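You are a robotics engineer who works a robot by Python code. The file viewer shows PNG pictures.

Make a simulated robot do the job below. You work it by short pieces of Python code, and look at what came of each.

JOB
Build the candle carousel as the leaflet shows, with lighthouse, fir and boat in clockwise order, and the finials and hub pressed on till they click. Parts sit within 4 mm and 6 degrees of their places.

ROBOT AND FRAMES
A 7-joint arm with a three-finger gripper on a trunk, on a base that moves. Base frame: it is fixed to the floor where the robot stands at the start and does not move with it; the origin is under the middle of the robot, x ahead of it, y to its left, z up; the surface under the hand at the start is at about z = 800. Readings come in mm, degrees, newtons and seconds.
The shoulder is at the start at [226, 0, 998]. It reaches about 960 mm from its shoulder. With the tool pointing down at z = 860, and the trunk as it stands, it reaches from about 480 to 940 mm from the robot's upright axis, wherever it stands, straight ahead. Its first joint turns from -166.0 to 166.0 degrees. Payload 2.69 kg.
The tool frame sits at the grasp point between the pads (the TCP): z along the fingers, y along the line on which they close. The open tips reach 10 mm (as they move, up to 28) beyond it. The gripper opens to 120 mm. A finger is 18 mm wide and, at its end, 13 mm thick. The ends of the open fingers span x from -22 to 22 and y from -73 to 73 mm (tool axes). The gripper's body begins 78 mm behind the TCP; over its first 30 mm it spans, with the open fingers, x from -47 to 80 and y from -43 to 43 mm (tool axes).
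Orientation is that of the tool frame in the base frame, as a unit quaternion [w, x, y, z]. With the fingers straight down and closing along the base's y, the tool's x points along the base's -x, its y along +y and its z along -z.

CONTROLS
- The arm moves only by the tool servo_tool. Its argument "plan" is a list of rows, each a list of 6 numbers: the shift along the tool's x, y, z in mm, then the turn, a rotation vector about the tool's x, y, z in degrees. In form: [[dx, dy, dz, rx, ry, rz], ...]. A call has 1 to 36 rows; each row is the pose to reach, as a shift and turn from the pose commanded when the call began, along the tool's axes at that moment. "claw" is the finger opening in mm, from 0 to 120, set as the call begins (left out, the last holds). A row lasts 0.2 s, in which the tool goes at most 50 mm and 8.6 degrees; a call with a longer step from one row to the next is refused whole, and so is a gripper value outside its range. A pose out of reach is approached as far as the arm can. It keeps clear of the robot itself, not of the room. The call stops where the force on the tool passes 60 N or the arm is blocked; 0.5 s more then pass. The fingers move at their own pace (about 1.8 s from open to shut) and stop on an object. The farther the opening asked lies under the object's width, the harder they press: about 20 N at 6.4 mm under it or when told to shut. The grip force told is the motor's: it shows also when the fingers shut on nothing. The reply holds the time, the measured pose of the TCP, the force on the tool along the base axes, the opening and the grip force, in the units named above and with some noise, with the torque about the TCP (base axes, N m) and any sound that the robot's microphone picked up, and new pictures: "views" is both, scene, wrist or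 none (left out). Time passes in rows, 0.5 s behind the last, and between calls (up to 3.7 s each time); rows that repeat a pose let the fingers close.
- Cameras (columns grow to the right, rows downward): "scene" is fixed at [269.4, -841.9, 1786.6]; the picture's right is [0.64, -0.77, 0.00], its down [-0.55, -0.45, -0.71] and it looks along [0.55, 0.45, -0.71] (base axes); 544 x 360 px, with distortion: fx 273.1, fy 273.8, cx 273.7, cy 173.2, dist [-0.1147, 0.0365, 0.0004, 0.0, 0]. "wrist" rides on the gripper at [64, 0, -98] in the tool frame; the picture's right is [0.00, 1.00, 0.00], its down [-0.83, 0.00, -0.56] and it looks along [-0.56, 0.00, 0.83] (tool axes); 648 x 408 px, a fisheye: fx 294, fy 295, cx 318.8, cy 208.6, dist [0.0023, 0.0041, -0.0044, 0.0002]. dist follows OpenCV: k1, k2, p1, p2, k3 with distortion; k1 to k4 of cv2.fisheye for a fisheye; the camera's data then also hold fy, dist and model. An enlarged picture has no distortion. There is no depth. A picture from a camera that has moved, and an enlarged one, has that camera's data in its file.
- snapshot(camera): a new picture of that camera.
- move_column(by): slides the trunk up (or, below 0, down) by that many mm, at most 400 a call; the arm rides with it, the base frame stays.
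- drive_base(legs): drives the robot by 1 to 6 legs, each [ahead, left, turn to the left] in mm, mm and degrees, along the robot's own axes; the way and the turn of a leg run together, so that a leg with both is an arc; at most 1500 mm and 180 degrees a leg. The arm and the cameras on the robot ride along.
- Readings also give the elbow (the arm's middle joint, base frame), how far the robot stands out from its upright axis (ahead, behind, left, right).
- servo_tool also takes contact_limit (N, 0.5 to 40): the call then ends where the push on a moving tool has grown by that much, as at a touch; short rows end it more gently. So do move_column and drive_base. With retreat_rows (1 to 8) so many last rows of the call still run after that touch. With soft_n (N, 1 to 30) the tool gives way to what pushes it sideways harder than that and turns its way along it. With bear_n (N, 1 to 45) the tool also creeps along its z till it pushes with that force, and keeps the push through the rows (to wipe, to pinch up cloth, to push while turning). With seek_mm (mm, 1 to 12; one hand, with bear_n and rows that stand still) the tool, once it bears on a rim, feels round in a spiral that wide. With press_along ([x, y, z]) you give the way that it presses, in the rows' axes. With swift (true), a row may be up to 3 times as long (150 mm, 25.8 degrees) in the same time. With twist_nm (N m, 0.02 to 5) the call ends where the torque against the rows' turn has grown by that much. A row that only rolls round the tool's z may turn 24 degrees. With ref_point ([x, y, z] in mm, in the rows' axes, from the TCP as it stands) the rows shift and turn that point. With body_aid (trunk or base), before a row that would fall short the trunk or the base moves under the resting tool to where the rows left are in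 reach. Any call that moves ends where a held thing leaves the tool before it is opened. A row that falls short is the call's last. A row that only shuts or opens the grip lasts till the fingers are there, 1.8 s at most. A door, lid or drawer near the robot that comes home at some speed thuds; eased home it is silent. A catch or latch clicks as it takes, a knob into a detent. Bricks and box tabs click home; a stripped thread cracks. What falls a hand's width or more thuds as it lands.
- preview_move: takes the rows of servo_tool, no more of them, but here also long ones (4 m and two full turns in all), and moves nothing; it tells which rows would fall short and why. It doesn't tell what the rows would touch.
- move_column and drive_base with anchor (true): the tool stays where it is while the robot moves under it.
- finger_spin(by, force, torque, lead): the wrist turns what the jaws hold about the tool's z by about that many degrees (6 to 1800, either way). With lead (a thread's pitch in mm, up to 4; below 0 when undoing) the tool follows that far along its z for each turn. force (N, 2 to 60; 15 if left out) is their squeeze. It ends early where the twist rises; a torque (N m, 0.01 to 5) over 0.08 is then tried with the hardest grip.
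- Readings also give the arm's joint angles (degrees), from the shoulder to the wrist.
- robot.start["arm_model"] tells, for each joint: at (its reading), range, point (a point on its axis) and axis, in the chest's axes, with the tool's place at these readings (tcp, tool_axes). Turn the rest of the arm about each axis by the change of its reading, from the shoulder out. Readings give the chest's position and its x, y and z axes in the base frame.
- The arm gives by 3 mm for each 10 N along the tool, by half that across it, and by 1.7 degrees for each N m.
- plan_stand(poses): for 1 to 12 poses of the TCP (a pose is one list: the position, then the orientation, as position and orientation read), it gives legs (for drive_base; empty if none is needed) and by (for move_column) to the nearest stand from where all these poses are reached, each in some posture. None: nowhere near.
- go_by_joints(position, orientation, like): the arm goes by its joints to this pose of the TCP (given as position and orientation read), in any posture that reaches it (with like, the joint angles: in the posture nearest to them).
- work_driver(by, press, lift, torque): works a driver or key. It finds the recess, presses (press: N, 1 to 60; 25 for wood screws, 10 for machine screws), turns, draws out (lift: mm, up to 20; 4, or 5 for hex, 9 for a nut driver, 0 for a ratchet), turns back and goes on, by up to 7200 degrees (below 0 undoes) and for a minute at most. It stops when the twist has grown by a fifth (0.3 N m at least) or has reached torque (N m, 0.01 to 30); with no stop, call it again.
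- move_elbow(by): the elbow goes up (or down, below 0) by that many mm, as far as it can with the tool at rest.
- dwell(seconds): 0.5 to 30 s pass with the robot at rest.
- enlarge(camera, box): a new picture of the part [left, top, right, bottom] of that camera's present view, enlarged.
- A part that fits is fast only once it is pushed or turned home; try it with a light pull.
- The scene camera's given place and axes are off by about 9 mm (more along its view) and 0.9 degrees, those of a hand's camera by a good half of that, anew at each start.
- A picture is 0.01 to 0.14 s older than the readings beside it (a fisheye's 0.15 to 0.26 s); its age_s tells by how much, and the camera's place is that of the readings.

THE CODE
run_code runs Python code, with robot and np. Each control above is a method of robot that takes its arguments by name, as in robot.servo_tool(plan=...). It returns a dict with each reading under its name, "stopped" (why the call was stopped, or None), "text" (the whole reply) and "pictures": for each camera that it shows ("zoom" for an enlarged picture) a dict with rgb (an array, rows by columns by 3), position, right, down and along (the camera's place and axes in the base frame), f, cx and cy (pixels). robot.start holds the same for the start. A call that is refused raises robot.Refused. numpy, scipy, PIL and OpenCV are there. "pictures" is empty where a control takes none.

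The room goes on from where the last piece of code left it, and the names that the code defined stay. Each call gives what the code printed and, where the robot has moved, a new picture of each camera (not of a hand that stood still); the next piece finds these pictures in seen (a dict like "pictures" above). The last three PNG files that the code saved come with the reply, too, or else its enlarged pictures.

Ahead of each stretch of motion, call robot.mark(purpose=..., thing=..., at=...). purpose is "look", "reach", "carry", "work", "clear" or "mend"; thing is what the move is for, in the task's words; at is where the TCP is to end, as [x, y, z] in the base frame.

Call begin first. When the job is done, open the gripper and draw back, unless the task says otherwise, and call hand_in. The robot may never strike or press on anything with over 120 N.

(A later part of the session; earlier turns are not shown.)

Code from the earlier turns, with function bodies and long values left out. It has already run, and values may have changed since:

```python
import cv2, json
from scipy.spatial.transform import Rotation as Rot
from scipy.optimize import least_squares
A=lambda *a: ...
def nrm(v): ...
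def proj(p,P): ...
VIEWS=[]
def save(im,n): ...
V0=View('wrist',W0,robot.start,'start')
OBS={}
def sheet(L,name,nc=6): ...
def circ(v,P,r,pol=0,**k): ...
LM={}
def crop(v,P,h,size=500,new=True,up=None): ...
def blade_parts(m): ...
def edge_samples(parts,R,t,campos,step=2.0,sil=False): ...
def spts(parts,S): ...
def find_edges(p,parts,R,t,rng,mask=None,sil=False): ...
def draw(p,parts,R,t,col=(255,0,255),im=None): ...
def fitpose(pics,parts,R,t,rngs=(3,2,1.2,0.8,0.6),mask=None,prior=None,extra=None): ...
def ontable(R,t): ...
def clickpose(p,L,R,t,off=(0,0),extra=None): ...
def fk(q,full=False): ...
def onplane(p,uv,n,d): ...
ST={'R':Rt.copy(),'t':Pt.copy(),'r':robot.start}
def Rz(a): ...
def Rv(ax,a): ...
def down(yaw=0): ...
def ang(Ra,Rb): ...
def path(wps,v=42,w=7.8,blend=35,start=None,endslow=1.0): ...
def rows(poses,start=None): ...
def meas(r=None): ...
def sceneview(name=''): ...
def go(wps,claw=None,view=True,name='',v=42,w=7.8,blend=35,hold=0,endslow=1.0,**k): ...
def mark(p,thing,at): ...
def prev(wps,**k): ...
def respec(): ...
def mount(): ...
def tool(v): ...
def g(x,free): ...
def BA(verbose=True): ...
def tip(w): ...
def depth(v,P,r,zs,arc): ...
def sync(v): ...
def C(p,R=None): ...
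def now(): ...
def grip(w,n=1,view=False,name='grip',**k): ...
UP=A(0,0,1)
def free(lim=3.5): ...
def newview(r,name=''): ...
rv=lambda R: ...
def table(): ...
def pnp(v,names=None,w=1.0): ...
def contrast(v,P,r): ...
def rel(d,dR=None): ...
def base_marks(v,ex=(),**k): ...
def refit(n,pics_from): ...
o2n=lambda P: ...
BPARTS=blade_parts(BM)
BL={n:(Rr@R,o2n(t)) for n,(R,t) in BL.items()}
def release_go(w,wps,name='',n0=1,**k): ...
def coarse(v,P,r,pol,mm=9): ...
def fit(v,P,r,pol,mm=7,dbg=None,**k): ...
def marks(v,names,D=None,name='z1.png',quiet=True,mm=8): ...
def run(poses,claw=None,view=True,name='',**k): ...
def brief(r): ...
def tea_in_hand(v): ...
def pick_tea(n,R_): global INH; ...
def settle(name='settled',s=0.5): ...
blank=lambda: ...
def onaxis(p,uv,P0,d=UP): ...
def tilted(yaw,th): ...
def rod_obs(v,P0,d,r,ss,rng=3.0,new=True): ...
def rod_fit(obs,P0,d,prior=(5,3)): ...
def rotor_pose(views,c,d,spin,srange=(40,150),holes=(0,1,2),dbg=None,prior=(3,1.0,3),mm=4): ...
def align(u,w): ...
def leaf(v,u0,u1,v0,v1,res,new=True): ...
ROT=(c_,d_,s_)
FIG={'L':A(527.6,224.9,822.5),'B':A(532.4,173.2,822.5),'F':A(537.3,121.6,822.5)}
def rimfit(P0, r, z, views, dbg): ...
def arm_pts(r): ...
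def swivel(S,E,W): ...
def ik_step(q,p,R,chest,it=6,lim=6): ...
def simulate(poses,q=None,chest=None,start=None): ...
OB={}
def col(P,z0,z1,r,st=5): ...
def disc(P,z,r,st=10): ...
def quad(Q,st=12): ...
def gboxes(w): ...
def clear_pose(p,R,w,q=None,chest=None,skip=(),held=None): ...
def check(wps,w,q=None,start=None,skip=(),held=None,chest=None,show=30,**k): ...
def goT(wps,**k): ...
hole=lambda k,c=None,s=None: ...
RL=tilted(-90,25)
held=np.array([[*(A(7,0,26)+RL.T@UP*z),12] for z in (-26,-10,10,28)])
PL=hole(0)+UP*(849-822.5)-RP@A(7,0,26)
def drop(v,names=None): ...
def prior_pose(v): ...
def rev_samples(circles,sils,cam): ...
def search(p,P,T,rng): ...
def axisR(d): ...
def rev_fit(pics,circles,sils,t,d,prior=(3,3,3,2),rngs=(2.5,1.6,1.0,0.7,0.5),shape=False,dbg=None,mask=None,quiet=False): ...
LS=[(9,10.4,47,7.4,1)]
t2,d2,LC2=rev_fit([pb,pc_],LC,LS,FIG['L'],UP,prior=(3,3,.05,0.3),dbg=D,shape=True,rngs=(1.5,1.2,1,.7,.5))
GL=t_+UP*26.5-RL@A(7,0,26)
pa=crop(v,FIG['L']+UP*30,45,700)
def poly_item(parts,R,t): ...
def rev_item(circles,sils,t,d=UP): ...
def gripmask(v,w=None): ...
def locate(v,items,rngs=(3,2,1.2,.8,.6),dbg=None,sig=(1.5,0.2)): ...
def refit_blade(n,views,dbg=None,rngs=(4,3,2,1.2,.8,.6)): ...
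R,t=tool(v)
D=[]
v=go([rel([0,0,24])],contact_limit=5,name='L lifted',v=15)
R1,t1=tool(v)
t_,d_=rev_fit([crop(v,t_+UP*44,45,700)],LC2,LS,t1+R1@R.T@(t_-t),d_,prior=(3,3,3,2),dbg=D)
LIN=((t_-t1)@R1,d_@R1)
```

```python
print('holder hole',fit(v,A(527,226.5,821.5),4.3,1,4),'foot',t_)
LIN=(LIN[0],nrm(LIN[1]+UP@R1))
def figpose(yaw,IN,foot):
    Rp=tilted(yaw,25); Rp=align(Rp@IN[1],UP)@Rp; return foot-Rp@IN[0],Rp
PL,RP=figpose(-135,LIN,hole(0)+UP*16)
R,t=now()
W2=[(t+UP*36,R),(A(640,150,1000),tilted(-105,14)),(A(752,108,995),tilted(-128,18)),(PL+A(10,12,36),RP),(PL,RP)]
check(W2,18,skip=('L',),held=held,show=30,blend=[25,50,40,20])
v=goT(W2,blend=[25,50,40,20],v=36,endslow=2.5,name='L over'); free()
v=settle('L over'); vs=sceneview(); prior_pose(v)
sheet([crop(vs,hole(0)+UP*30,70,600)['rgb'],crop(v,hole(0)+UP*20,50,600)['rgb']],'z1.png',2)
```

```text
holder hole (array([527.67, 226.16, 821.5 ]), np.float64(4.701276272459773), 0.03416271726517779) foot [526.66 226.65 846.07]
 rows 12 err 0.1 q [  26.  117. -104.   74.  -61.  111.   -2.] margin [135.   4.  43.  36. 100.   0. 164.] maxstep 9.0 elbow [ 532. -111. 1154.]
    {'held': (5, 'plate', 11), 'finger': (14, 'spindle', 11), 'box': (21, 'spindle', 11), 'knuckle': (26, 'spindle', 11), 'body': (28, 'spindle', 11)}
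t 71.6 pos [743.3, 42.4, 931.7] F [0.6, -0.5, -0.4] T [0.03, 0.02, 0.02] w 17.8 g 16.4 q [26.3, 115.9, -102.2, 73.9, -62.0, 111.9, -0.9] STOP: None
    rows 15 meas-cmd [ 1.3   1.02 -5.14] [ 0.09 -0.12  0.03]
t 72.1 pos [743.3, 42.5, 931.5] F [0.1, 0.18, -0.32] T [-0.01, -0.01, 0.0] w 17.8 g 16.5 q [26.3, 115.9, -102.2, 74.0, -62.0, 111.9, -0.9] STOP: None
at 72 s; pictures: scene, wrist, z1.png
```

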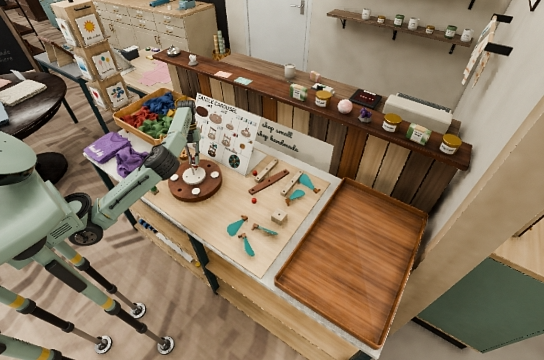

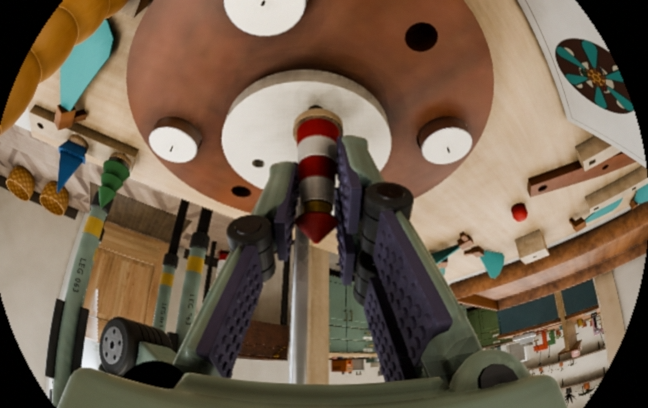

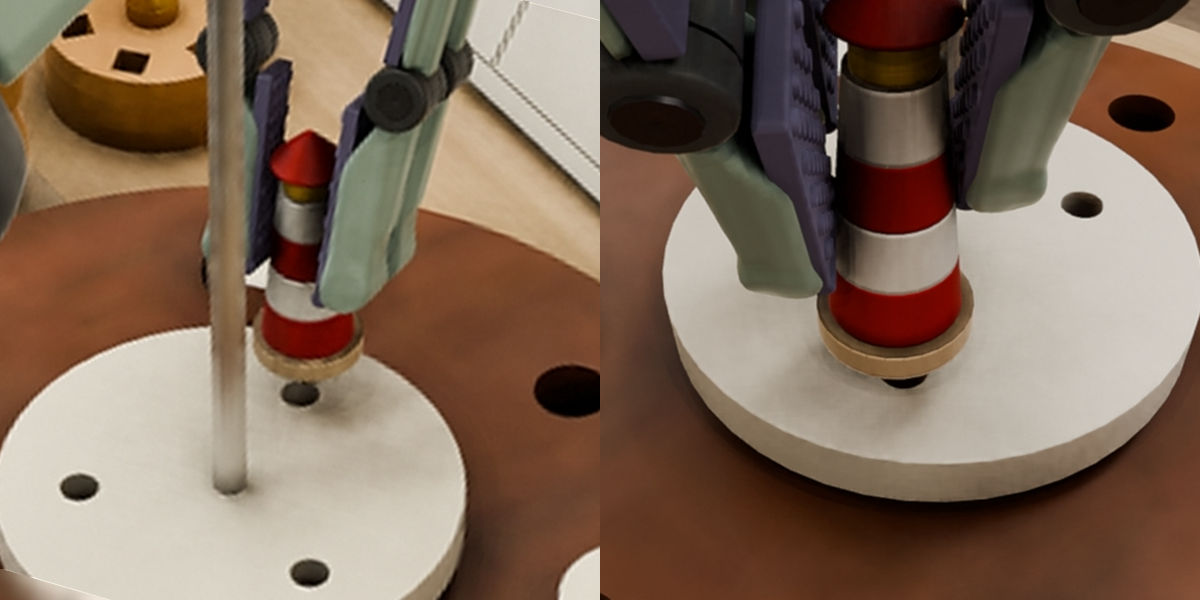

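```python
def marks2(v,names,**k):
    t0=v.t.copy(); R0=v.R.copy(); gm=gripmask(v); names=[n for n in names if gm(LM[n][None],1.5)[0]]
    got=marks(v,names,**k)
    if got:
        e=np.linalg.norm(pnp(v,got),axis=1); bad=[n for n,x in zip(got,e) if x>0.6]
        if bad or np.linalg.norm(v.t-t0)>4.5:
            print('  !! doubtful',bad,v.t-t0); drop(v,bad or None); rest=[n for i,n in OBS if i==v.id]
            if rest: pnp(v,rest)
            else: v.R,v.t=R0,t0
    return got
D=[]
marks2(v,['hf','hn','tfr','tnl','tnr'],D=D,name=None,mm=5); sync(v); R,t=tool(v)
ROT=rotor_pose([v,vs],ROT[0],ROT[1],ROT[2],srange=(10,40),dbg=D,mm=2)
H=fit(vs,hole(0),4.3,1,2)[0]; print('hole',hole(0),H)
sheet(D,'z2.png'); D=[]
pics=[crop(v,hole(0)+UP*42,45,700),crop(vs,hole(0)+UP*42,45,700)]
t_,d_=rev_fit(pics,LC2,LS,t+R@LIN[0],R@LIN[1],prior=(3,3,3,2),dbg=D); print('peg end - hole',t_-d_*10-hole(0),'in tool',(t_-t)@R,d_@R)
t3,d3,LC3=rev_fit(pics,LC2+[[0.3,12.3,-70,70,1]],LS,t_,d_,prior=(3,3,.3,2),shape=True,rngs=(1.2,.8,.6)); print(np.array(LC3)[:,:2].T,'peg end - hole',t3-d3*10-hole(0))
sheet(D,'z1.png',2)
```

```text
pnp ['hf', 'hn', 'tfr', 'tnl'] ['tnr:rej'] d [ 0.37 -0.16 -0.94 -0.03  0.01 -0.02] res [0.05 0.06 0.31 0.54]
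  vis tool [744.32  41.96 929.53] off [ 2.32  0.58 -7.31] [0.23 0.01 0.27]
  rotor [709.54  19.29 862.58] tilt [0.12 0.14] spin 33.99 holes [('w', 0), ('w', 1), ('s', 0), ('s', 1), ('s', 2)] res [0.06, 0.01, 0.03, 0.07, 0.03, 0.06, 0.06, 0.01, 0.02, 0.09, 0.01, 0.03, 0.06, 0.06, 0.02, 0.35, 1.51, 0.04, 0.03]
hole [738.64  38.91 862.58] [738.5   38.79 862.58]
  rev [740.46  38.74 877.53] tilt [0.33 0.46] rms 0.106
peg end - hole [ 1.77 -0.25  4.95] in tool [17.86 -0.28 49.1 ] [-0.42 -0.   -0.91]
  rev [740.5   38.81 877.44] tilt [0.38 0.33] rms 0.09
[[ 5.35 15.82 27.01 37.77 50.   56.05 -0.09]
 [10.85  9.91  8.77  7.78  6.54  8.87 12.81]] peg end - hole [ 1.79 -0.15  4.87]
at 72 s; pictures: z2.png, z1.png
```

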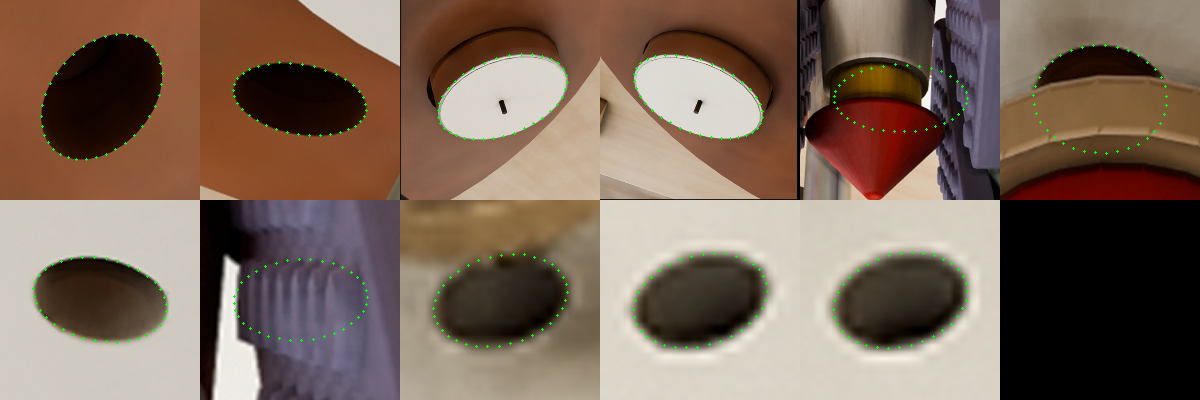

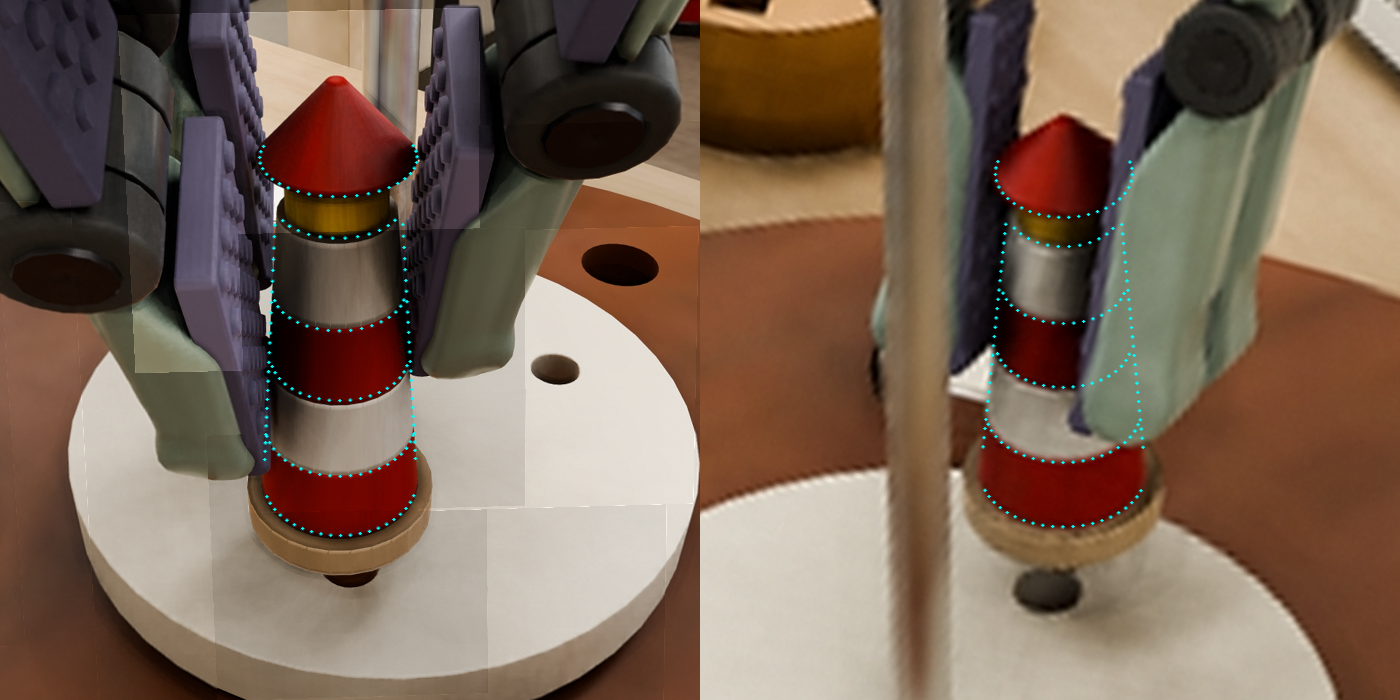

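```python
LIN=((t_-t)@R,d_@R)
v=go([rel([-1.7,0.2,-2]),rel([-1.7,0.2,-15.3])],contact_limit=2.5,v=4,blend=1,name='L down')
v=settle('L down'); vs=sceneview(); prior_pose(v)
marks2(v,['hf','hn','tfr','tnl'],name=None,mm=5); sync(v); R,t=tool(v); D=[]
t_,d_=rev_fit([crop(v,hole(0)+UP*30,45,600),crop(vs,hole(0)+UP*30,45,600)],LC2,LS,t+R@LIN[0],R@LIN[1],prior=(3,3,3,2),dbg=D); print('foot - hole',t_-hole(0)); sheet(D,'z1.png',2)
```

```text
t 73.5 pos [740.9, 42.4, 915.9] F [-0.1, 0.9, -1.5] T [-0.02, 0.0, 0.0] w 17.8 g 16.0 q [26.9, 115.1, -102.6, 75.8, -62.5, 110.5, 0.2] STOP: None
    rows 6 meas-cmd [ 0.6   0.82 -5.64] [ 0.09 -0.12  0.03]
t 74.0 pos [740.8, 42.4, 915.9] F [0.04, -0.02, 0.38] T [0.01, 0.01, -0.03] w 17.8 g 16.2 q [26.9, 115.1, -102.6, 75.8, -62.4, 110.5, 0.1] STOP: None
  pnp ['hf', 'tfr', 'tnl'] [] d [ 0.52  0.13 -0.49  0.12 -0.04 -0.  ] res [0.05 0.34 0.17]
  vis tool [741.37  41.77 914.72] off [ 1.07  0.19 -6.82] [ 0.32 -0.11  0.17]
  rev [737.92  38.91 862.6 ] tilt [-0.37 -0.17] rms 0.1
foot - hole [-0.72 -0.    0.02]
at 74 s; pictures: scene, wrist, z1.png
```

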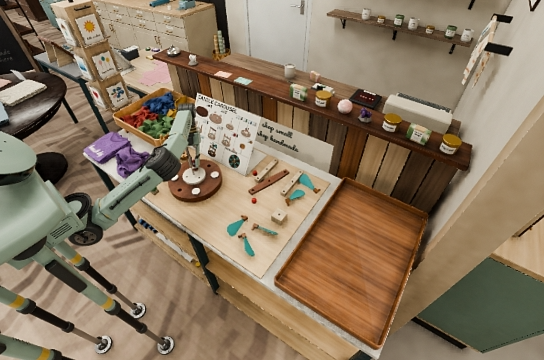

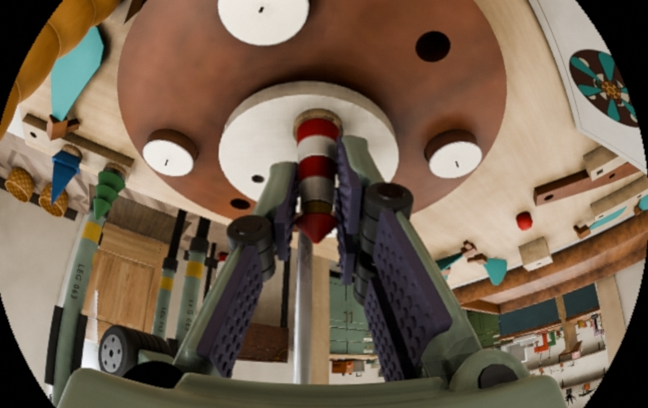

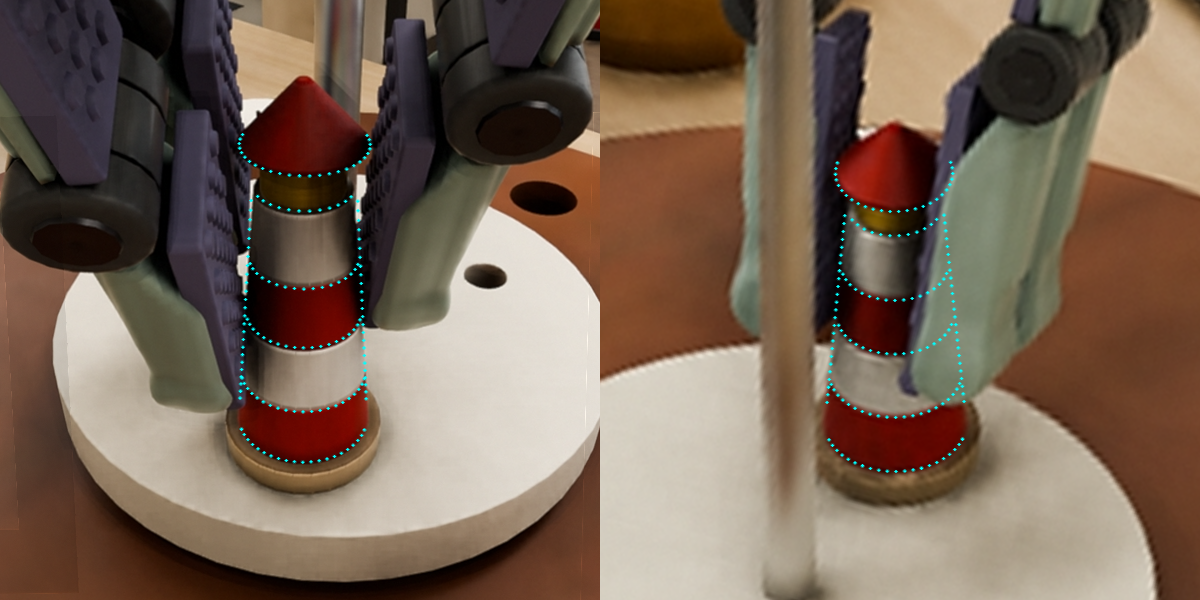

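```python
LC2=LC3[:4]+[LC3[5]]
OB['L']=col(t_,872,919,10); R,t=now()
RF=tilted(-160,25); GF=FIG['F']+UP*24.5-RF@A(0,0,21); hF=GF-RF[:,2]*18+UP*24
W1=[(t-R[:,2]*30+UP*28+A(8,8,0),R),(A(750,112,1000),tilted(-135,17)),(A(630,140,1000),tilted(-148,15)),(hF+UP*40,RF),(hF,RF)]
q1,s1=check(W1,32,blend=[20,35,45,25],show=25)
q2,s2=check([(GF,RF)],42,q1,s1,skip=('F',))
FIN=(A(0,0,21)+RF.T@(-UP*24.5),UP@RF); PF,RP=figpose(-256,FIN,hole(2)+UP*16)
heldF=np.array([[*(FIN[0]+FIN[1]*z),12] for z in (0,15,30)])
W2=[(GF+UP*70,RF),(A(555,20,950),tilted(-215,22)),(A(670,-65,950),RP),(PF+A(-3,-12,22),RP),(PF,RP)]
q3,s3=check(W2,26,q2,s2,skip=('F',),held=heldF,blend=[30,50,30,15],show=35)
```

```text
rows 11 err 0.1 q [ 38. 121. -92. 111. -43.  94.  48.] margin [126.   0.  44.  36. 102.   0. 124.] maxstep 10.0 elbow [ 492. -160. 1182.]
    {'finger': (6, 'L', 0), 'knuckle': (17, 'L', 0), 'box': (21, 'spindle', 0)}
 rows 3 err 0.2 q [ 37. 118. -96. 114. -46.  90.  49.] margin [126.   4.  51.  33. 118.  22. 123.] maxstep 2.0 elbow [ 500. -164. 1166.]
    {'finger': (-1, 'B', 2), 'knuckle': (3, 'B', 2), 'link': (19, 'B', 2)}
 rows 18 err 0.2 q [ 61. 121. -99.  94. -34.  76.  98.] margin [ 91.   0.  48.  32. 119.  20.  74.] maxstep 6.0 elbow [ 405. -256. 1179.]
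    {'held': (5, 'plate', 17), 'finger': (7, 'B', 0), 'knuckle': (13, 'B', 0), 'camera': (20, 'spindle', 7), 'box': (23, 'spindle', 17), 'link': (28, 'B', 0), 'body': (30, 'spindle', 17)}
at 74 s; pictures: none, as the robot has not moved
```

```python
RF=tilted(-248,25); GF=FIG['F']+UP*24.5-RF@A(0,0,21); hF=GF-RF[:,2]*18+UP*24
W1=[(t-R[:,2]*34+UP*22+A(6,6,0),R),(A(750,112,1000),tilted(-135,17)),(A(620,150,1000),tilted(-165,15)),(hF+A(5,15,55),tilted(-228,22)),(hF,RF)]
q1,s1=check(W1,34,blend=[20,35,45,25],show=40)
q2,s2=check([(GF,RF)],42,q1,s1,skip=('F',))
FIN=(A(0,0,21)+RF.T@(-UP*24.5),UP@RF); PF,RP=figpose(-256,FIN,hole(2)+UP*16)
W2=[(GF+UP*66,RF),(A(590,-5,950),None),(A(680,-62,952),RP),(PF+A(-3,-10,20),RP),(PF,RP)]
q3,s3=check(W2,26,q2,s2,skip=('F',),held=heldF,blend=[30,50,30,15],show=35)
```

```text
rows 20 err 0.2 q [ 69. 124. -84. 129. -36.  61. 116.] margin [ 95.   0.  44.  18. 102.   0.  56.] maxstep 12.0 elbow [ 364. -263. 1203.]
    {'finger': (7, 'L', 1), 'knuckle': (17, 'L', 0), 'box': (21, 'spindle', 0), 'body': (28, 'spindle', 0), 'link': (30, 'L', 0)}
 rows 3 err 0.1 q [ 66. 123. -90. 131. -40.  55. 117.] margin [ 96.   0.  57.  16. 124.  56.  55.] maxstep 3.0 elbow [ 381. -260. 1195.]
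    {'finger': (22, 'table', 2)}
 rows 11 err 0.2 q [ 62. 115. -94.  94. -40.  79. 102.] margin [ 88.   0.  53.  16. 124.  33.  55.] maxstep 7.0 elbow [ 409. -271. 1151.]
    {'held': (5, 'plate', 10), 'finger': (18, 'spindle', 10), 'box': (23, 'spindle', 10), 'knuckle': (30, 'spindle', 10), 'body': (30, 'spindle', 10)}
at 74 s; pictures: none, as the robot has not moved
```

```python
print(robot.preview_move(plan=rows(path([C(*w) for w in W1],blend=[20,35,45,25])))['text'])
mark('clear','lighthouse',W1[0][0])
grip(34)
mark('reach','fir',GF)
v=goT(W1,blend=[20,35,45,25],v=40,endslow=2,hold=1,name='F hover'); free()
prior_pose(v); sync(v); vs=sceneview()
sheet([crop(v,FIG['F']+UP*28,42,600)['rgb'],crop(vs,hole(0)+UP*20,80,600)['rgb']],'z1.png',2)
```

```text
every row is in reach
t 74.7 pos [740.0, 42.1, 915.0] F [0.11, 0.01, 0.05] T [0.01, -0.02, -0.01] w 34.0 g 0.1 q [26.9, 115.0, -102.6, 75.9, -62.5, 110.4, 0.2] STOP: None
    rows 1 meas-cmd [-0.3   0.52 -6.54] [ 0.19 -0.07  0.  ]
t 79.3 pos [542.7, 107.0, 906.4] F [-0.2, 1.4, 1.0] T [0.07, 0.03, 0.01] w 34.0 g 0.0 q [65.6, 106.9, -77.1, 128.9, -49.8, 72.5, 130.2] STOP: None
    rows 22 meas-cmd [ 0.3   0.87 -6.77] [ 0.3   0.16 -0.07]
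  vis tool [542.91 106.97 906.74] off [ 0.51  0.84 -6.43] [0.23 0.08 0.14]
at 79 s; pictures: scene, wrist, z1.png
```

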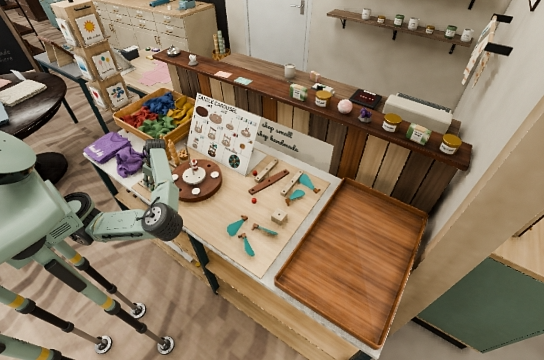

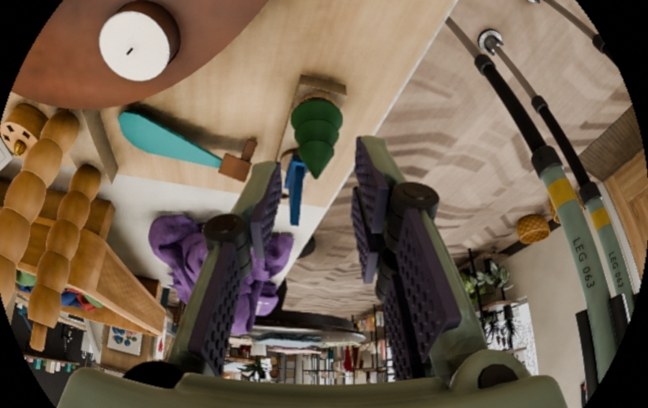

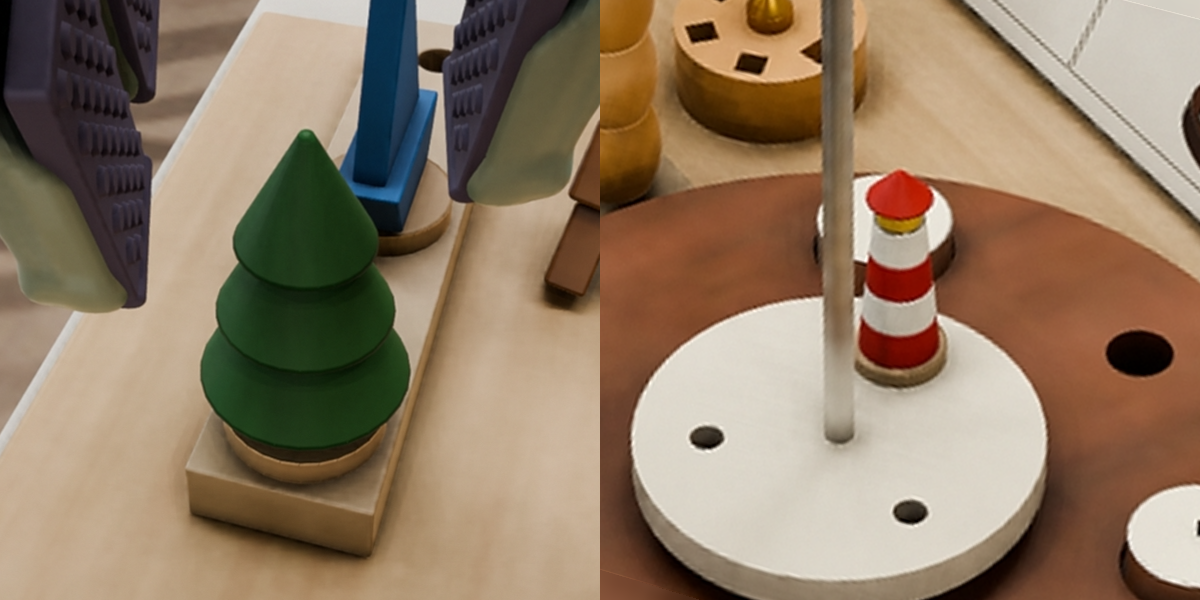

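```python
VFH=v; D=[]
b1=(poly_item(BPARTS,*BL['B1']),BL['B1'][1]+BL['B1'][0]@A(48,0,3),72)
marks2(v,['tnl'],name=None,mm=4); prior_pose(v); locate(v,[b1]); sync(v)
FCi=[[11,15.8,-105,105,1],[24.8,12.9,-105,105,1],[38,9.8,-105,105,1],[0,12.7,-50,50,.6],[4.3,12.7,-50,50,.6]]; FS=[(42,7.7,54,1.7,1)]
pa=crop(v,FIG['F']+UP*28,42,700); pb=crop(V0,FIG['F']+UP*28,42,700,new=False)
tF,dF,FC2=rev_fit([pa,pb],FCi,[],FIG['F'],UP,prior=(1.5,1.5,.05,0.1),shape=True,dbg=D,rngs=(2,1.5,1,.7,.5)); print(np.array(FC2)[:,:2].T)
print(onaxis(pa,proj(pa,onplane(crop(v,FIG['F']+UP*28,42,700,new=False),[(357,152)],nrm((v.t-tF)*A(1,1,0)),nrm((v.t-tF)*A(1,1,0))@tF))[0],tF))
sheet(D,'z1.png',2)
for P,h in ((FIG['B']+UP*25,40),((722,205,900),110)): v.zat(P,h)
```

```text
pnp ['tnl'] [] d [-0.3  -0.68 -0.62  0.04  0.02  0.05] res [0.06]
  locate: shift [ 0.24 -0.38 -0.41] [-0.16  0.07  0.05] rms 0.116
  vis tool [542.99 106.38 906.12] off [ 0.59  0.25 -7.05] [0.07 0.15 0.19]
  rev [537.49 122.49 822.5 ] tilt [0.04 0.01] rms 0.071
[[11.67 24.96 37.87 -0.58  7.43]
 [15.74 12.6   9.63 12.57 14.68]]
(array([537.49, 122.49, 879.31]), np.float64(0.28795254934066083))
at 79 s; pictures: z1.png
```

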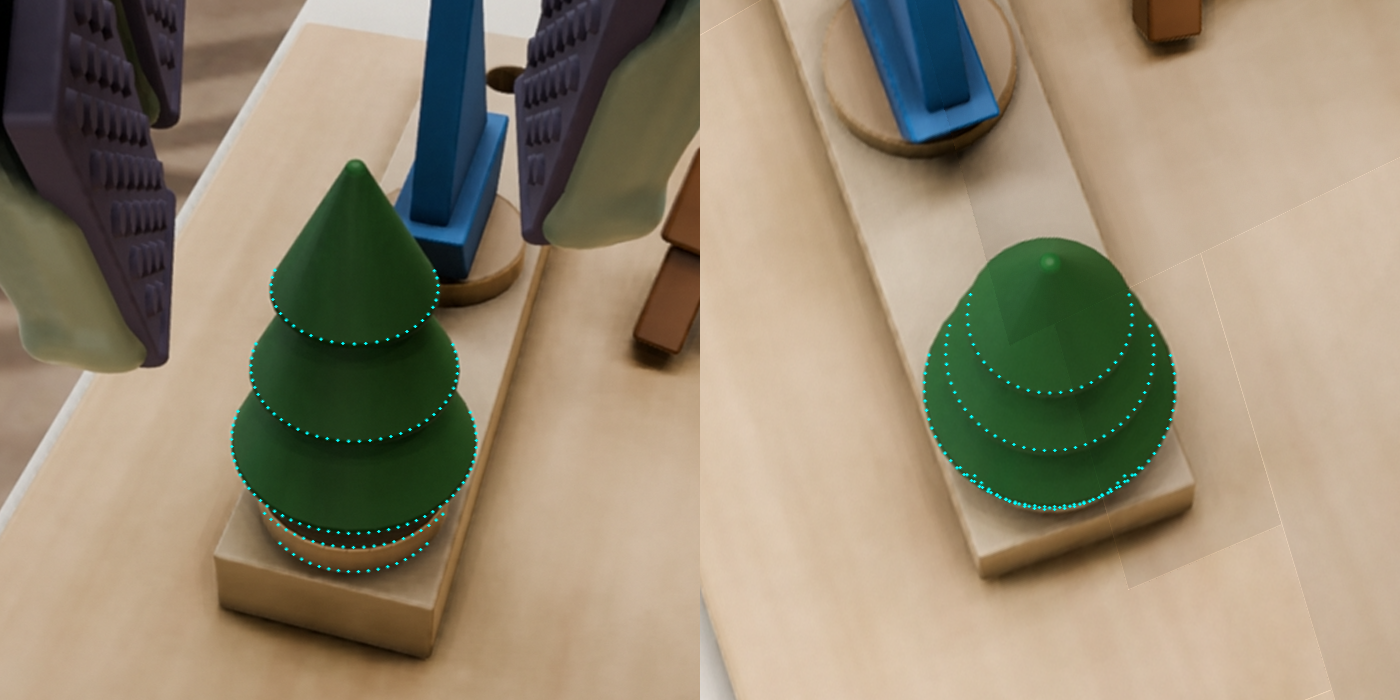

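```python
FC2=FC2[:3]; FS=[(41,8.2,54,1.9,1)]
GF=tF+UP*25-RF@A(0,0,21.5)
v=goT([(GF+UP*8-RF[:,2]*5,RF),(GF,RF)],claw=39,contact_limit=4,name='F at',blend=8); free()
prior_pose(v); sync(v); D=[]
t_,d_=rev_fit([crop(v,tF+UP*28,42,600)],FC2,FS,tF,UP,prior=(3,3,1.5,0.3),dbg=D); R,t=tool(v); e=(t_+UP*25-t)@R; print('in tool',e)
assert np.abs(e-[0,0,21.5]).max()<2.2
v=grip(20,view=True,name='F grip'); prior_pose(v); sync(v); R,t=tool(v)
t_,d_=rev_fit([crop(v,tF+UP*28,42,600)],FC2,FS,t_,UP,prior=(3,3,3,1.5),dbg=D); FIN=((t_-t)@R,d_@R); print('in tool',FIN); sheet(D,'z1.png',2)
```

```text
t 81.4 pos [541.0, 115.4, 868.4] F [0.1, -0.4, -0.5] T [0.01, -0.01, -0.01] w 39.5 g 0.0 q [64.2, 104.8, -82.7, 131.2, -55.5, 68.1, 131.1] STOP: None
    rows 3 meas-cmd [ 0.7   1.58 -5.63] [ 0.28  0.12 -0.03]
  vis tool [541.29 114.21 868.1 ] off [ 0.98  0.39 -5.93] [0.31 0.01 0.21]
  rev [536.89 122.46 822.22] tilt [0.08 0.08] rms 0.083
in tool [ 0.46  1.06 22.85]
t 82.6 pos [541.1, 115.5, 868.0] F [-0.04, -0.16, 0.13] T [0.01, -0.01, 0.03] w 24.3 g 11.1 q [64.2, 104.8, -82.7, 131.2, -55.5, 68.1, 131.1] STOP: None
    rows 1 meas-cmd [ 0.8   1.68 -6.03] [ 0.28  0.12 -0.03]
  vis tool [541.37 114.31 867.72] off [ 1.07  0.49 -6.32] [0.32 0.02 0.21]
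  rev [537.58 122.92 822.81] tilt [0.78 0.46] rms 0.086
in tool (array([10.6 ,  0.45, 44.64]), array([-0.43, -0.02, -0.9 ]))
at 83 s; pictures: scene, wrist, z1.png
```

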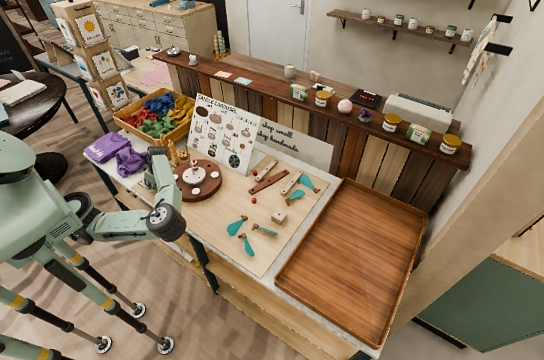

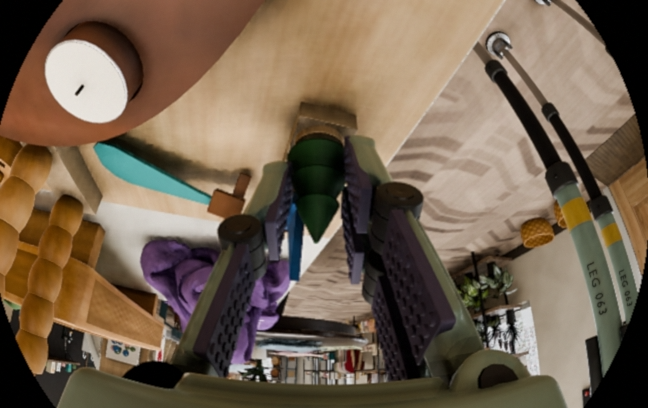

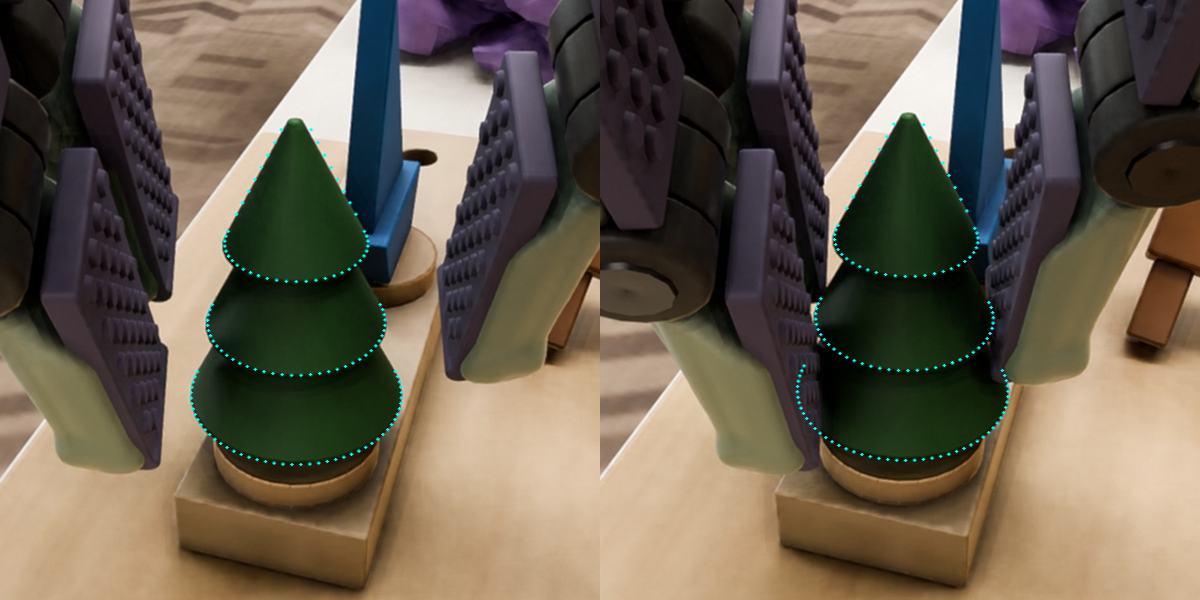

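```python
FS=[(41,8.0,54,1.45,1)]
ROT=rotor_pose([vs],ROT[0],ROT[1],ROT[2],srange=(10,150),holes=(1,2),prior=(0.3,0.5,3),mm=3)
PF,RP=figpose(-256,FIN,hole(2)+UP*16.5)
W2=[(t+UP*68,R),(A(590,-5,950),None),(A(680,-62,952),RP),(PF+A(-3,-10,20),RP),(PF,RP)]
mark('carry','fir',PF-UP*16)
ps=path([C(*w) for w in W2],36,7.8,[30,50,30,15],endslow=2.5); ps=[rel([0,0,3]),rel([0,0,10])]+[p for p in ps if p[0][2]>ST['t'][2]+14]
v=run(ps,name='F over'); free()
v=settle('F over'); vs=sceneview(); prior_pose(v); D=[]
marks2(v,['hf','hn','tfr','tnr','tnl','tfl'],D=D,name=None,mm=5); sync(v); R,t=tool(v)
ROT=rotor_pose([v,vs],ROT[0],ROT[1],ROT[2],srange=(10,40),holes=(1,2),dbg=D,mm=2,prior=(.3,.5,3)); sheet(D,'z2.png'); D=[]
t_,d_=rev_fit([crop(v,hole(2)+UP*38,45,600),crop(vs,hole(2)+UP*38,45,600)],FC2+[[-0.3,12.6,-50,50,1]],FS,t+R@FIN[0],R@FIN[1],prior=(3,3,3,2),dbg=D); print('peg end - hole',t_-d_*10-hole(2),'in tool',(t_-t)@R,d_@R); sheet(D,'z1.png',2)
```

```text
rotor [709.88  19.26 862.63] tilt [0.46 0.28] spin 34.35 holes [('s', 1), ('s', 2)] res [0.05, 0.04, 0.01, 0.01, 0.03, 0.02, 0.04, 0.89, 0.54, 0.07, 0.03, 0.01]
t 85.9 pos [712.5, -23.7, 923.4] F [-0.4, -0.5, 1.1] T [-0.01, 0.0, 0.0] w 24.3 g 11.6 q [62.4, 102.9, -81.7, 94.7, -53.4, 87.1, 110.7] STOP: None
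    rows 15 meas-cmd [-0.87  1.86 -6.92] [-0.01 -0.16  0.26]
t 86.4 pos [712.5, -23.8, 923.7] F [-0.05, -0.14, -0.1] T [-0.01, 0.03, 0.01] w 24.3 g 11.9 q [62.4, 102.9, -81.7, 94.7, -53.4, 87.1, 110.7] STOP: None
  pnp ['hf', 'hn', 'tfr', 'tnr'] [] d [ 0.51 -0.18 -2.12 -0.02  0.   -0.02] res [0.01 0.03 0.19 0.4 ]
  vis tool [714.01 -25.05 922.8 ] off [ 0.64  0.51 -7.52] [-0.03 -0.18  0.42]
  rotor [713.87  19.03 862.63] tilt [-5.74 -0.96] spin 34.35 holes [] res [1.38, 0.05, 0.0, 0.04]
  rev [712.38 -16.66 878.49] tilt [-0.26  0.22] rms 0.063
peg end - hole [-4.11 -0.74  5.86] in tool [10.95  0.46 43.78] [-0.43 -0.02 -0.9 ]
at 86 s; pictures: scene, wrist, z2.png, z1.png
```

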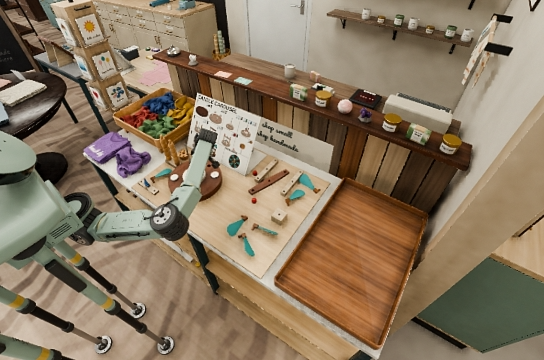

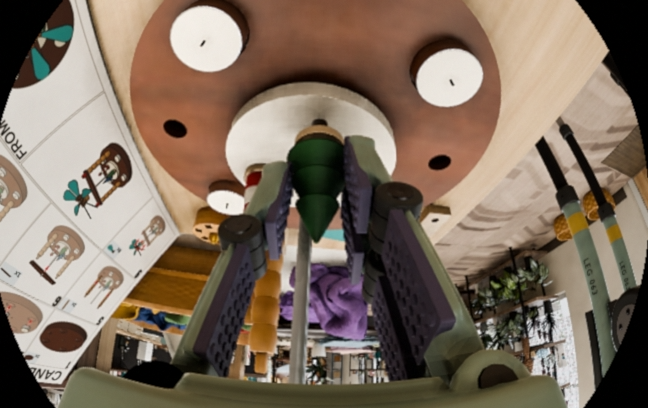

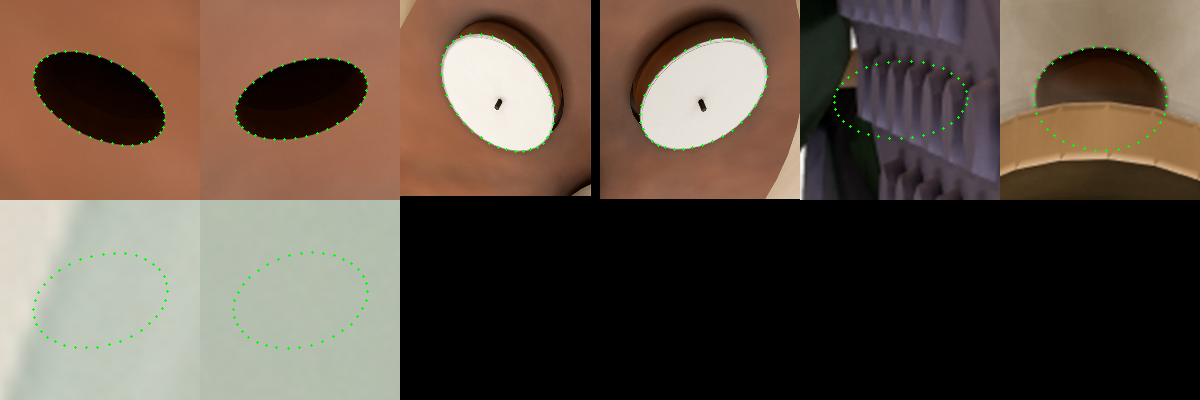

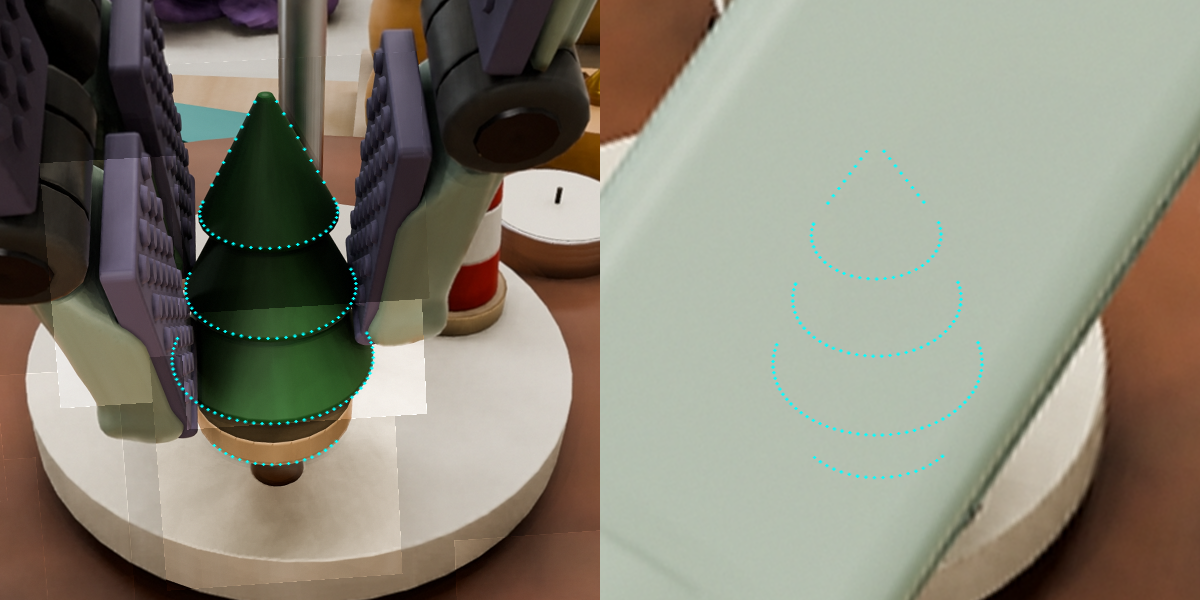

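```python
ROT=(A(709.75,19.25,862.6),UP,34.35)
az=np.degrees(np.arctan2(*(v.t-hole(2))[1::-1]))
H,rr,res=circ(v,hole(2),4.3,1,arc=(az-85,az+85),rng=1.2,fixr=True); print(H,hole(2),res)
print('rim',circ(v,ROT[0],55,0,arc=(az-85,az+85),rng=1.5))
p_=crop(v,hole(2)+UP*38,45,800,new=False)
for cs in (FC2,FC2+[[-0.58,12.57,-50,50,1]]):
    t_,d_=rev_fit([p_],cs,FS,t+R@FIN[0],R@FIN[1],prior=(3,3,3,1)); print('peg end - hole',t_-d_*10-H)
blank()
```

```text
[712.45 -15.75 862.6 ] [712.41 -15.75 862.6 ] 0.06325225697121391
rim (array([709.88,  19.31, 862.6 ]), np.float64(54.86592274261986), 0.06326309786946185)
  rev [712.37 -16.57 878.55] tilt [-0.25 -0.  ] rms 0.086
peg end - hole [-0.03 -0.82  5.95]
  rev [712.37 -16.59 878.58] tilt [-0.23 -0.04] rms 0.084
peg end - hole [-0.04 -0.83  5.99]
at 86 s; pictures: none, as the robot has not moved
```

```python
FIN=((t_-t)@R,d_@R)
v=go([rel([0.1,0.8,-2.5]),rel([0.1,0.8,-16.0])],contact_limit=2.5,v=4,blend=1,name='F down',hold=1); prior_pose(v)
marks2(v,['hf','hn','tfr','tnr'],name=None,mm=5); sync(v); R,t=tool(v); D=[]
t_,d_=rev_fit([crop(v,hole(2)+UP*25,45,600)],FC2,FS,t+R@FIN[0],R@FIN[1],prior=(3,3,3,2),dbg=D); print('foot - hole',t_-H); sheet(D,'z1.png',1)
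```

```text
t 87.8 pos [713.9, -23.7, 919.4] F [0.0, -0.1, 0.7] T [-0.04, 0.02, -0.04] w 24.3 g 11.6 q [62.2, 102.6, -82.2, 94.9, -53.7, 86.6, 110.7] STOP: stopped in row 4: the force on the tool changed by as much as was asked; the commanded pose now lies on the row's line, as far along as the tool got
    rows 7 meas-cmd [0.43 1.06 5.08] [-0.01 -0.16  0.26]
  pnp ['hf', 'hn', 'tfr', 'tnr'] [] d [ 0.08  0.22 -0.67 -0.09 -0.01  0.07] res [0.01 0.03 0.19 0.34]
  vis tool [714.88 -24.   917.35] off [ 1.41  0.76 -7.67] [ 0.02 -0.14  0.45]
  rev [713.49 -15.96 873.  ] tilt [-0.91  1.56] rms 0.084
foot - hole [ 1.05 -0.21 10.4 ]
at 88 s; pictures: scene, wrist, z1.png
```

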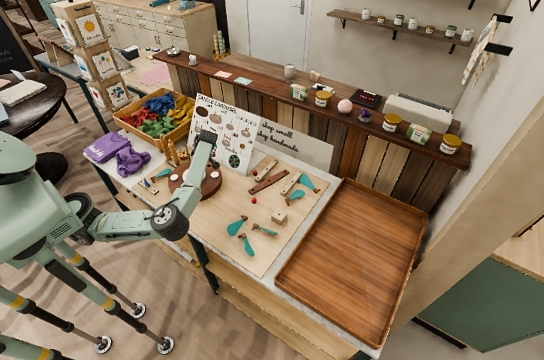

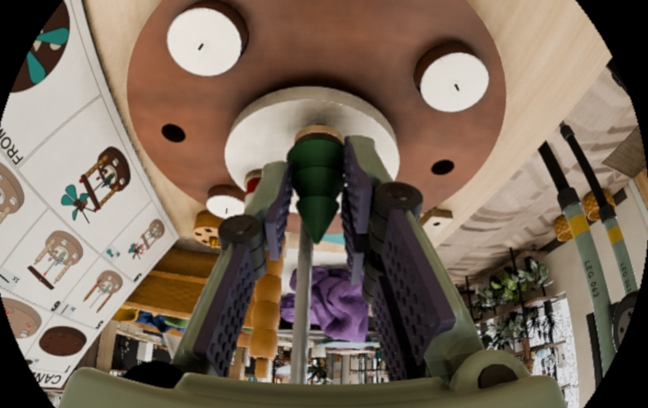

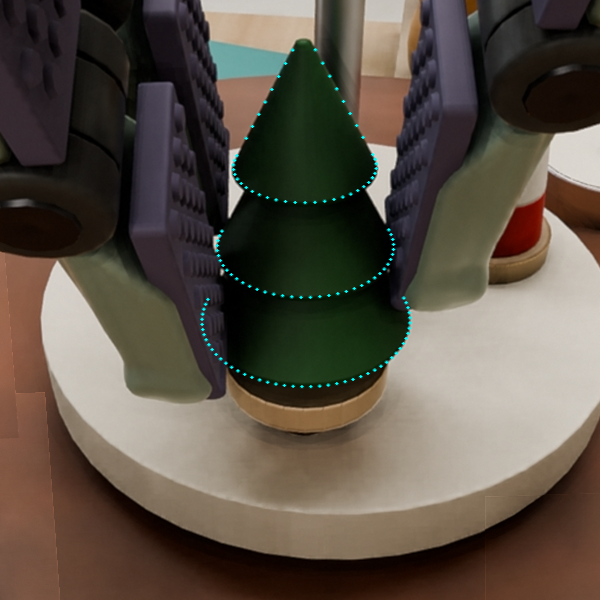

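```python
def fir_err(v):
    global H
    prior_pose(v); marks2(v,['hf','hn','tfr','tnr'],name=None,mm=4); sync(v); R,t=tool(v)
    t_,d_=rev_fit([crop(v,hole(2)+UP*30,45,800)],FC2+[[-0.58,12.57,-50,50,1]],FS,t+R@FIN[0],R@FIN[1],prior=(3,3,3,2))
    H1,rr,res=circ(v,H,4.3,1,arc=(az-35,az+35),rng=1.2,fixr=True); rim=circ(v,ROT[0],54.87,0,arc=(az-85,az+85),rng=1.5,fixr=True)[0]
    tl,dl=rev_fit([crop(v,hole(0)+UP*12,22,400)],[[5.35,10.85,-70,-10,1],[0,12.7,-80,-10,1]],[],hole(0),UP,prior=(2,2,.05,.05),quiet=True)
    print('hole arc',H1,'rim',rim,'lighthouse',tl,'peg end - hole',t_-d_*10-H); return t_,d_
v=go([rel([-0.4,0.15,1.5]),rel([-1.0,0.4,1.5])],v=2,blend=0.5,name='F shift',hold=1); free()
t_,d_=fir_err(v); save(crop(v,hole(2)+UP*6,22,500)['rgb'],'z1.png')
```

```text
t 88.7 pos [712.7, -23.1, 920.3] F [0.0, 1.3, -0.1] T [0.02, -0.01, 0.01] w 24.3 g 11.7 q [62.4, 102.7, -82.1, 95.2, -53.6, 86.6, 110.8] STOP: None
    rows 4 meas-cmd [ 0.23  1.26 -6.22] [-0.01 -0.16  0.26]
  pnp ['hf', 'hn', 'tfr', 'tnr'] [] d [-0.14  0.72 -0.2  -0.08  0.05  0.01] res [0.02 0.04 0.13 0.31]
  vis tool [713.53 -24.07 918.31] off [ 1.06  0.29 -8.21] [ 0.14 -0.16  0.42]
  rev [712.26 -15.96 873.8 ] tilt [-1.18  1.79] rms 0.087
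hole arc [713.09 -15.96 862.6 ] rim [710.05  19.01 862.6 ] lighthouse [736.89  37.   862.6 ] peg end - hole [ 0.02 -0.53  1.2 ]
at 89 s; pictures: scene, wrist, z1.png
```

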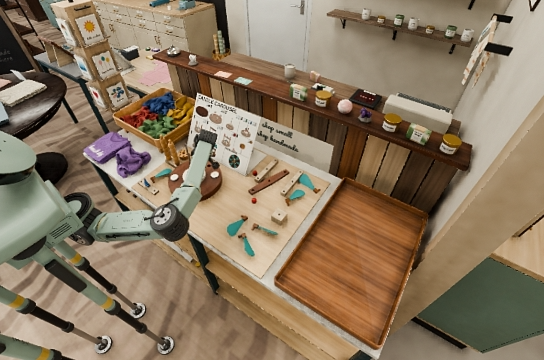

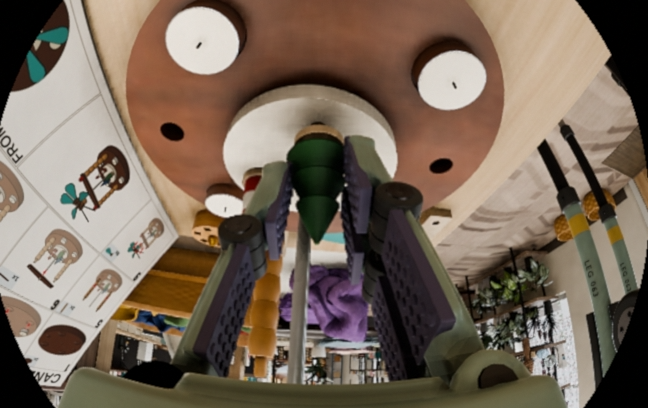

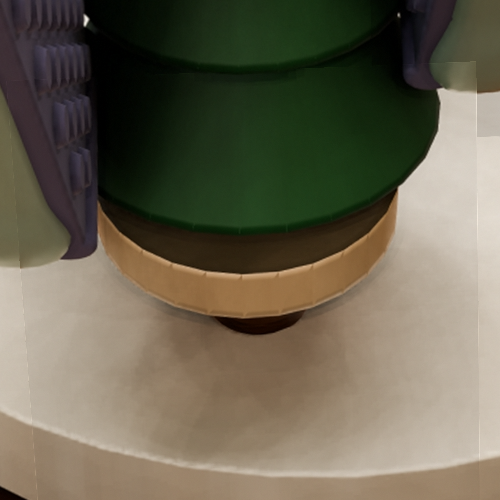

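```python
H=A(713.09,-15.96,862.6); FIN=((t_-tool(v)[1])@tool(v)[0],d_@tool(v)[0])
v=go([rel([0.25,0.45,-0.5]),rel([0.25,0.45,-11.8])],contact_limit=2.5,v=2.5,blend=0.5,name='F down2',hold=1)
prior_pose(v); marks2(v,['hf','hn','tfr','tnr'],name=None,mm=4); sync(v); R,t=tool(v); D=[]
t_,d_=rev_fit([crop(v,hole(2)+UP*25,45,600)],FC2,FS,t+R@FIN[0],R@FIN[1],prior=(3,3,3,2),dbg=D); print('foot - hole',t_-H); sheet(D,'z1.png',1)
```

```text
t 89.9 pos [713.4, -24.2, 918.2] F [0.3, -1.4, -1.0] T [0.01, 0.05, -0.01] w 24.3 g 11.0 q [62.4, 102.6, -82.2, 95.3, -53.7, 86.4, 110.9] STOP: stopped in row 3: the force on the tool changed by as much as was asked; the commanded pose now lies on the row's line, as far along as the tool got
    rows 8 meas-cmd [ 0.68 -0.29  3.48] [-0.02 -0.12  0.1 ]
  pnp ['hf', 'hn', 'tfr', 'tnr'] [] d [ 0.12  0.28 -2.33 -0.04 -0.   -0.02] res [0.01 0.02 0.21 0.38]
  vis tool [713.21 -23.69 917.  ] off [ 0.49  0.22 -6.83] [-0.02 -0.18  0.42]
  rev [712.07 -16.05 872.53] tilt [-1.52  2.75] rms 0.079
foot - hole [-1.02 -0.09  9.93]
at 90 s; pictures: scene, wrist, z1.png
```

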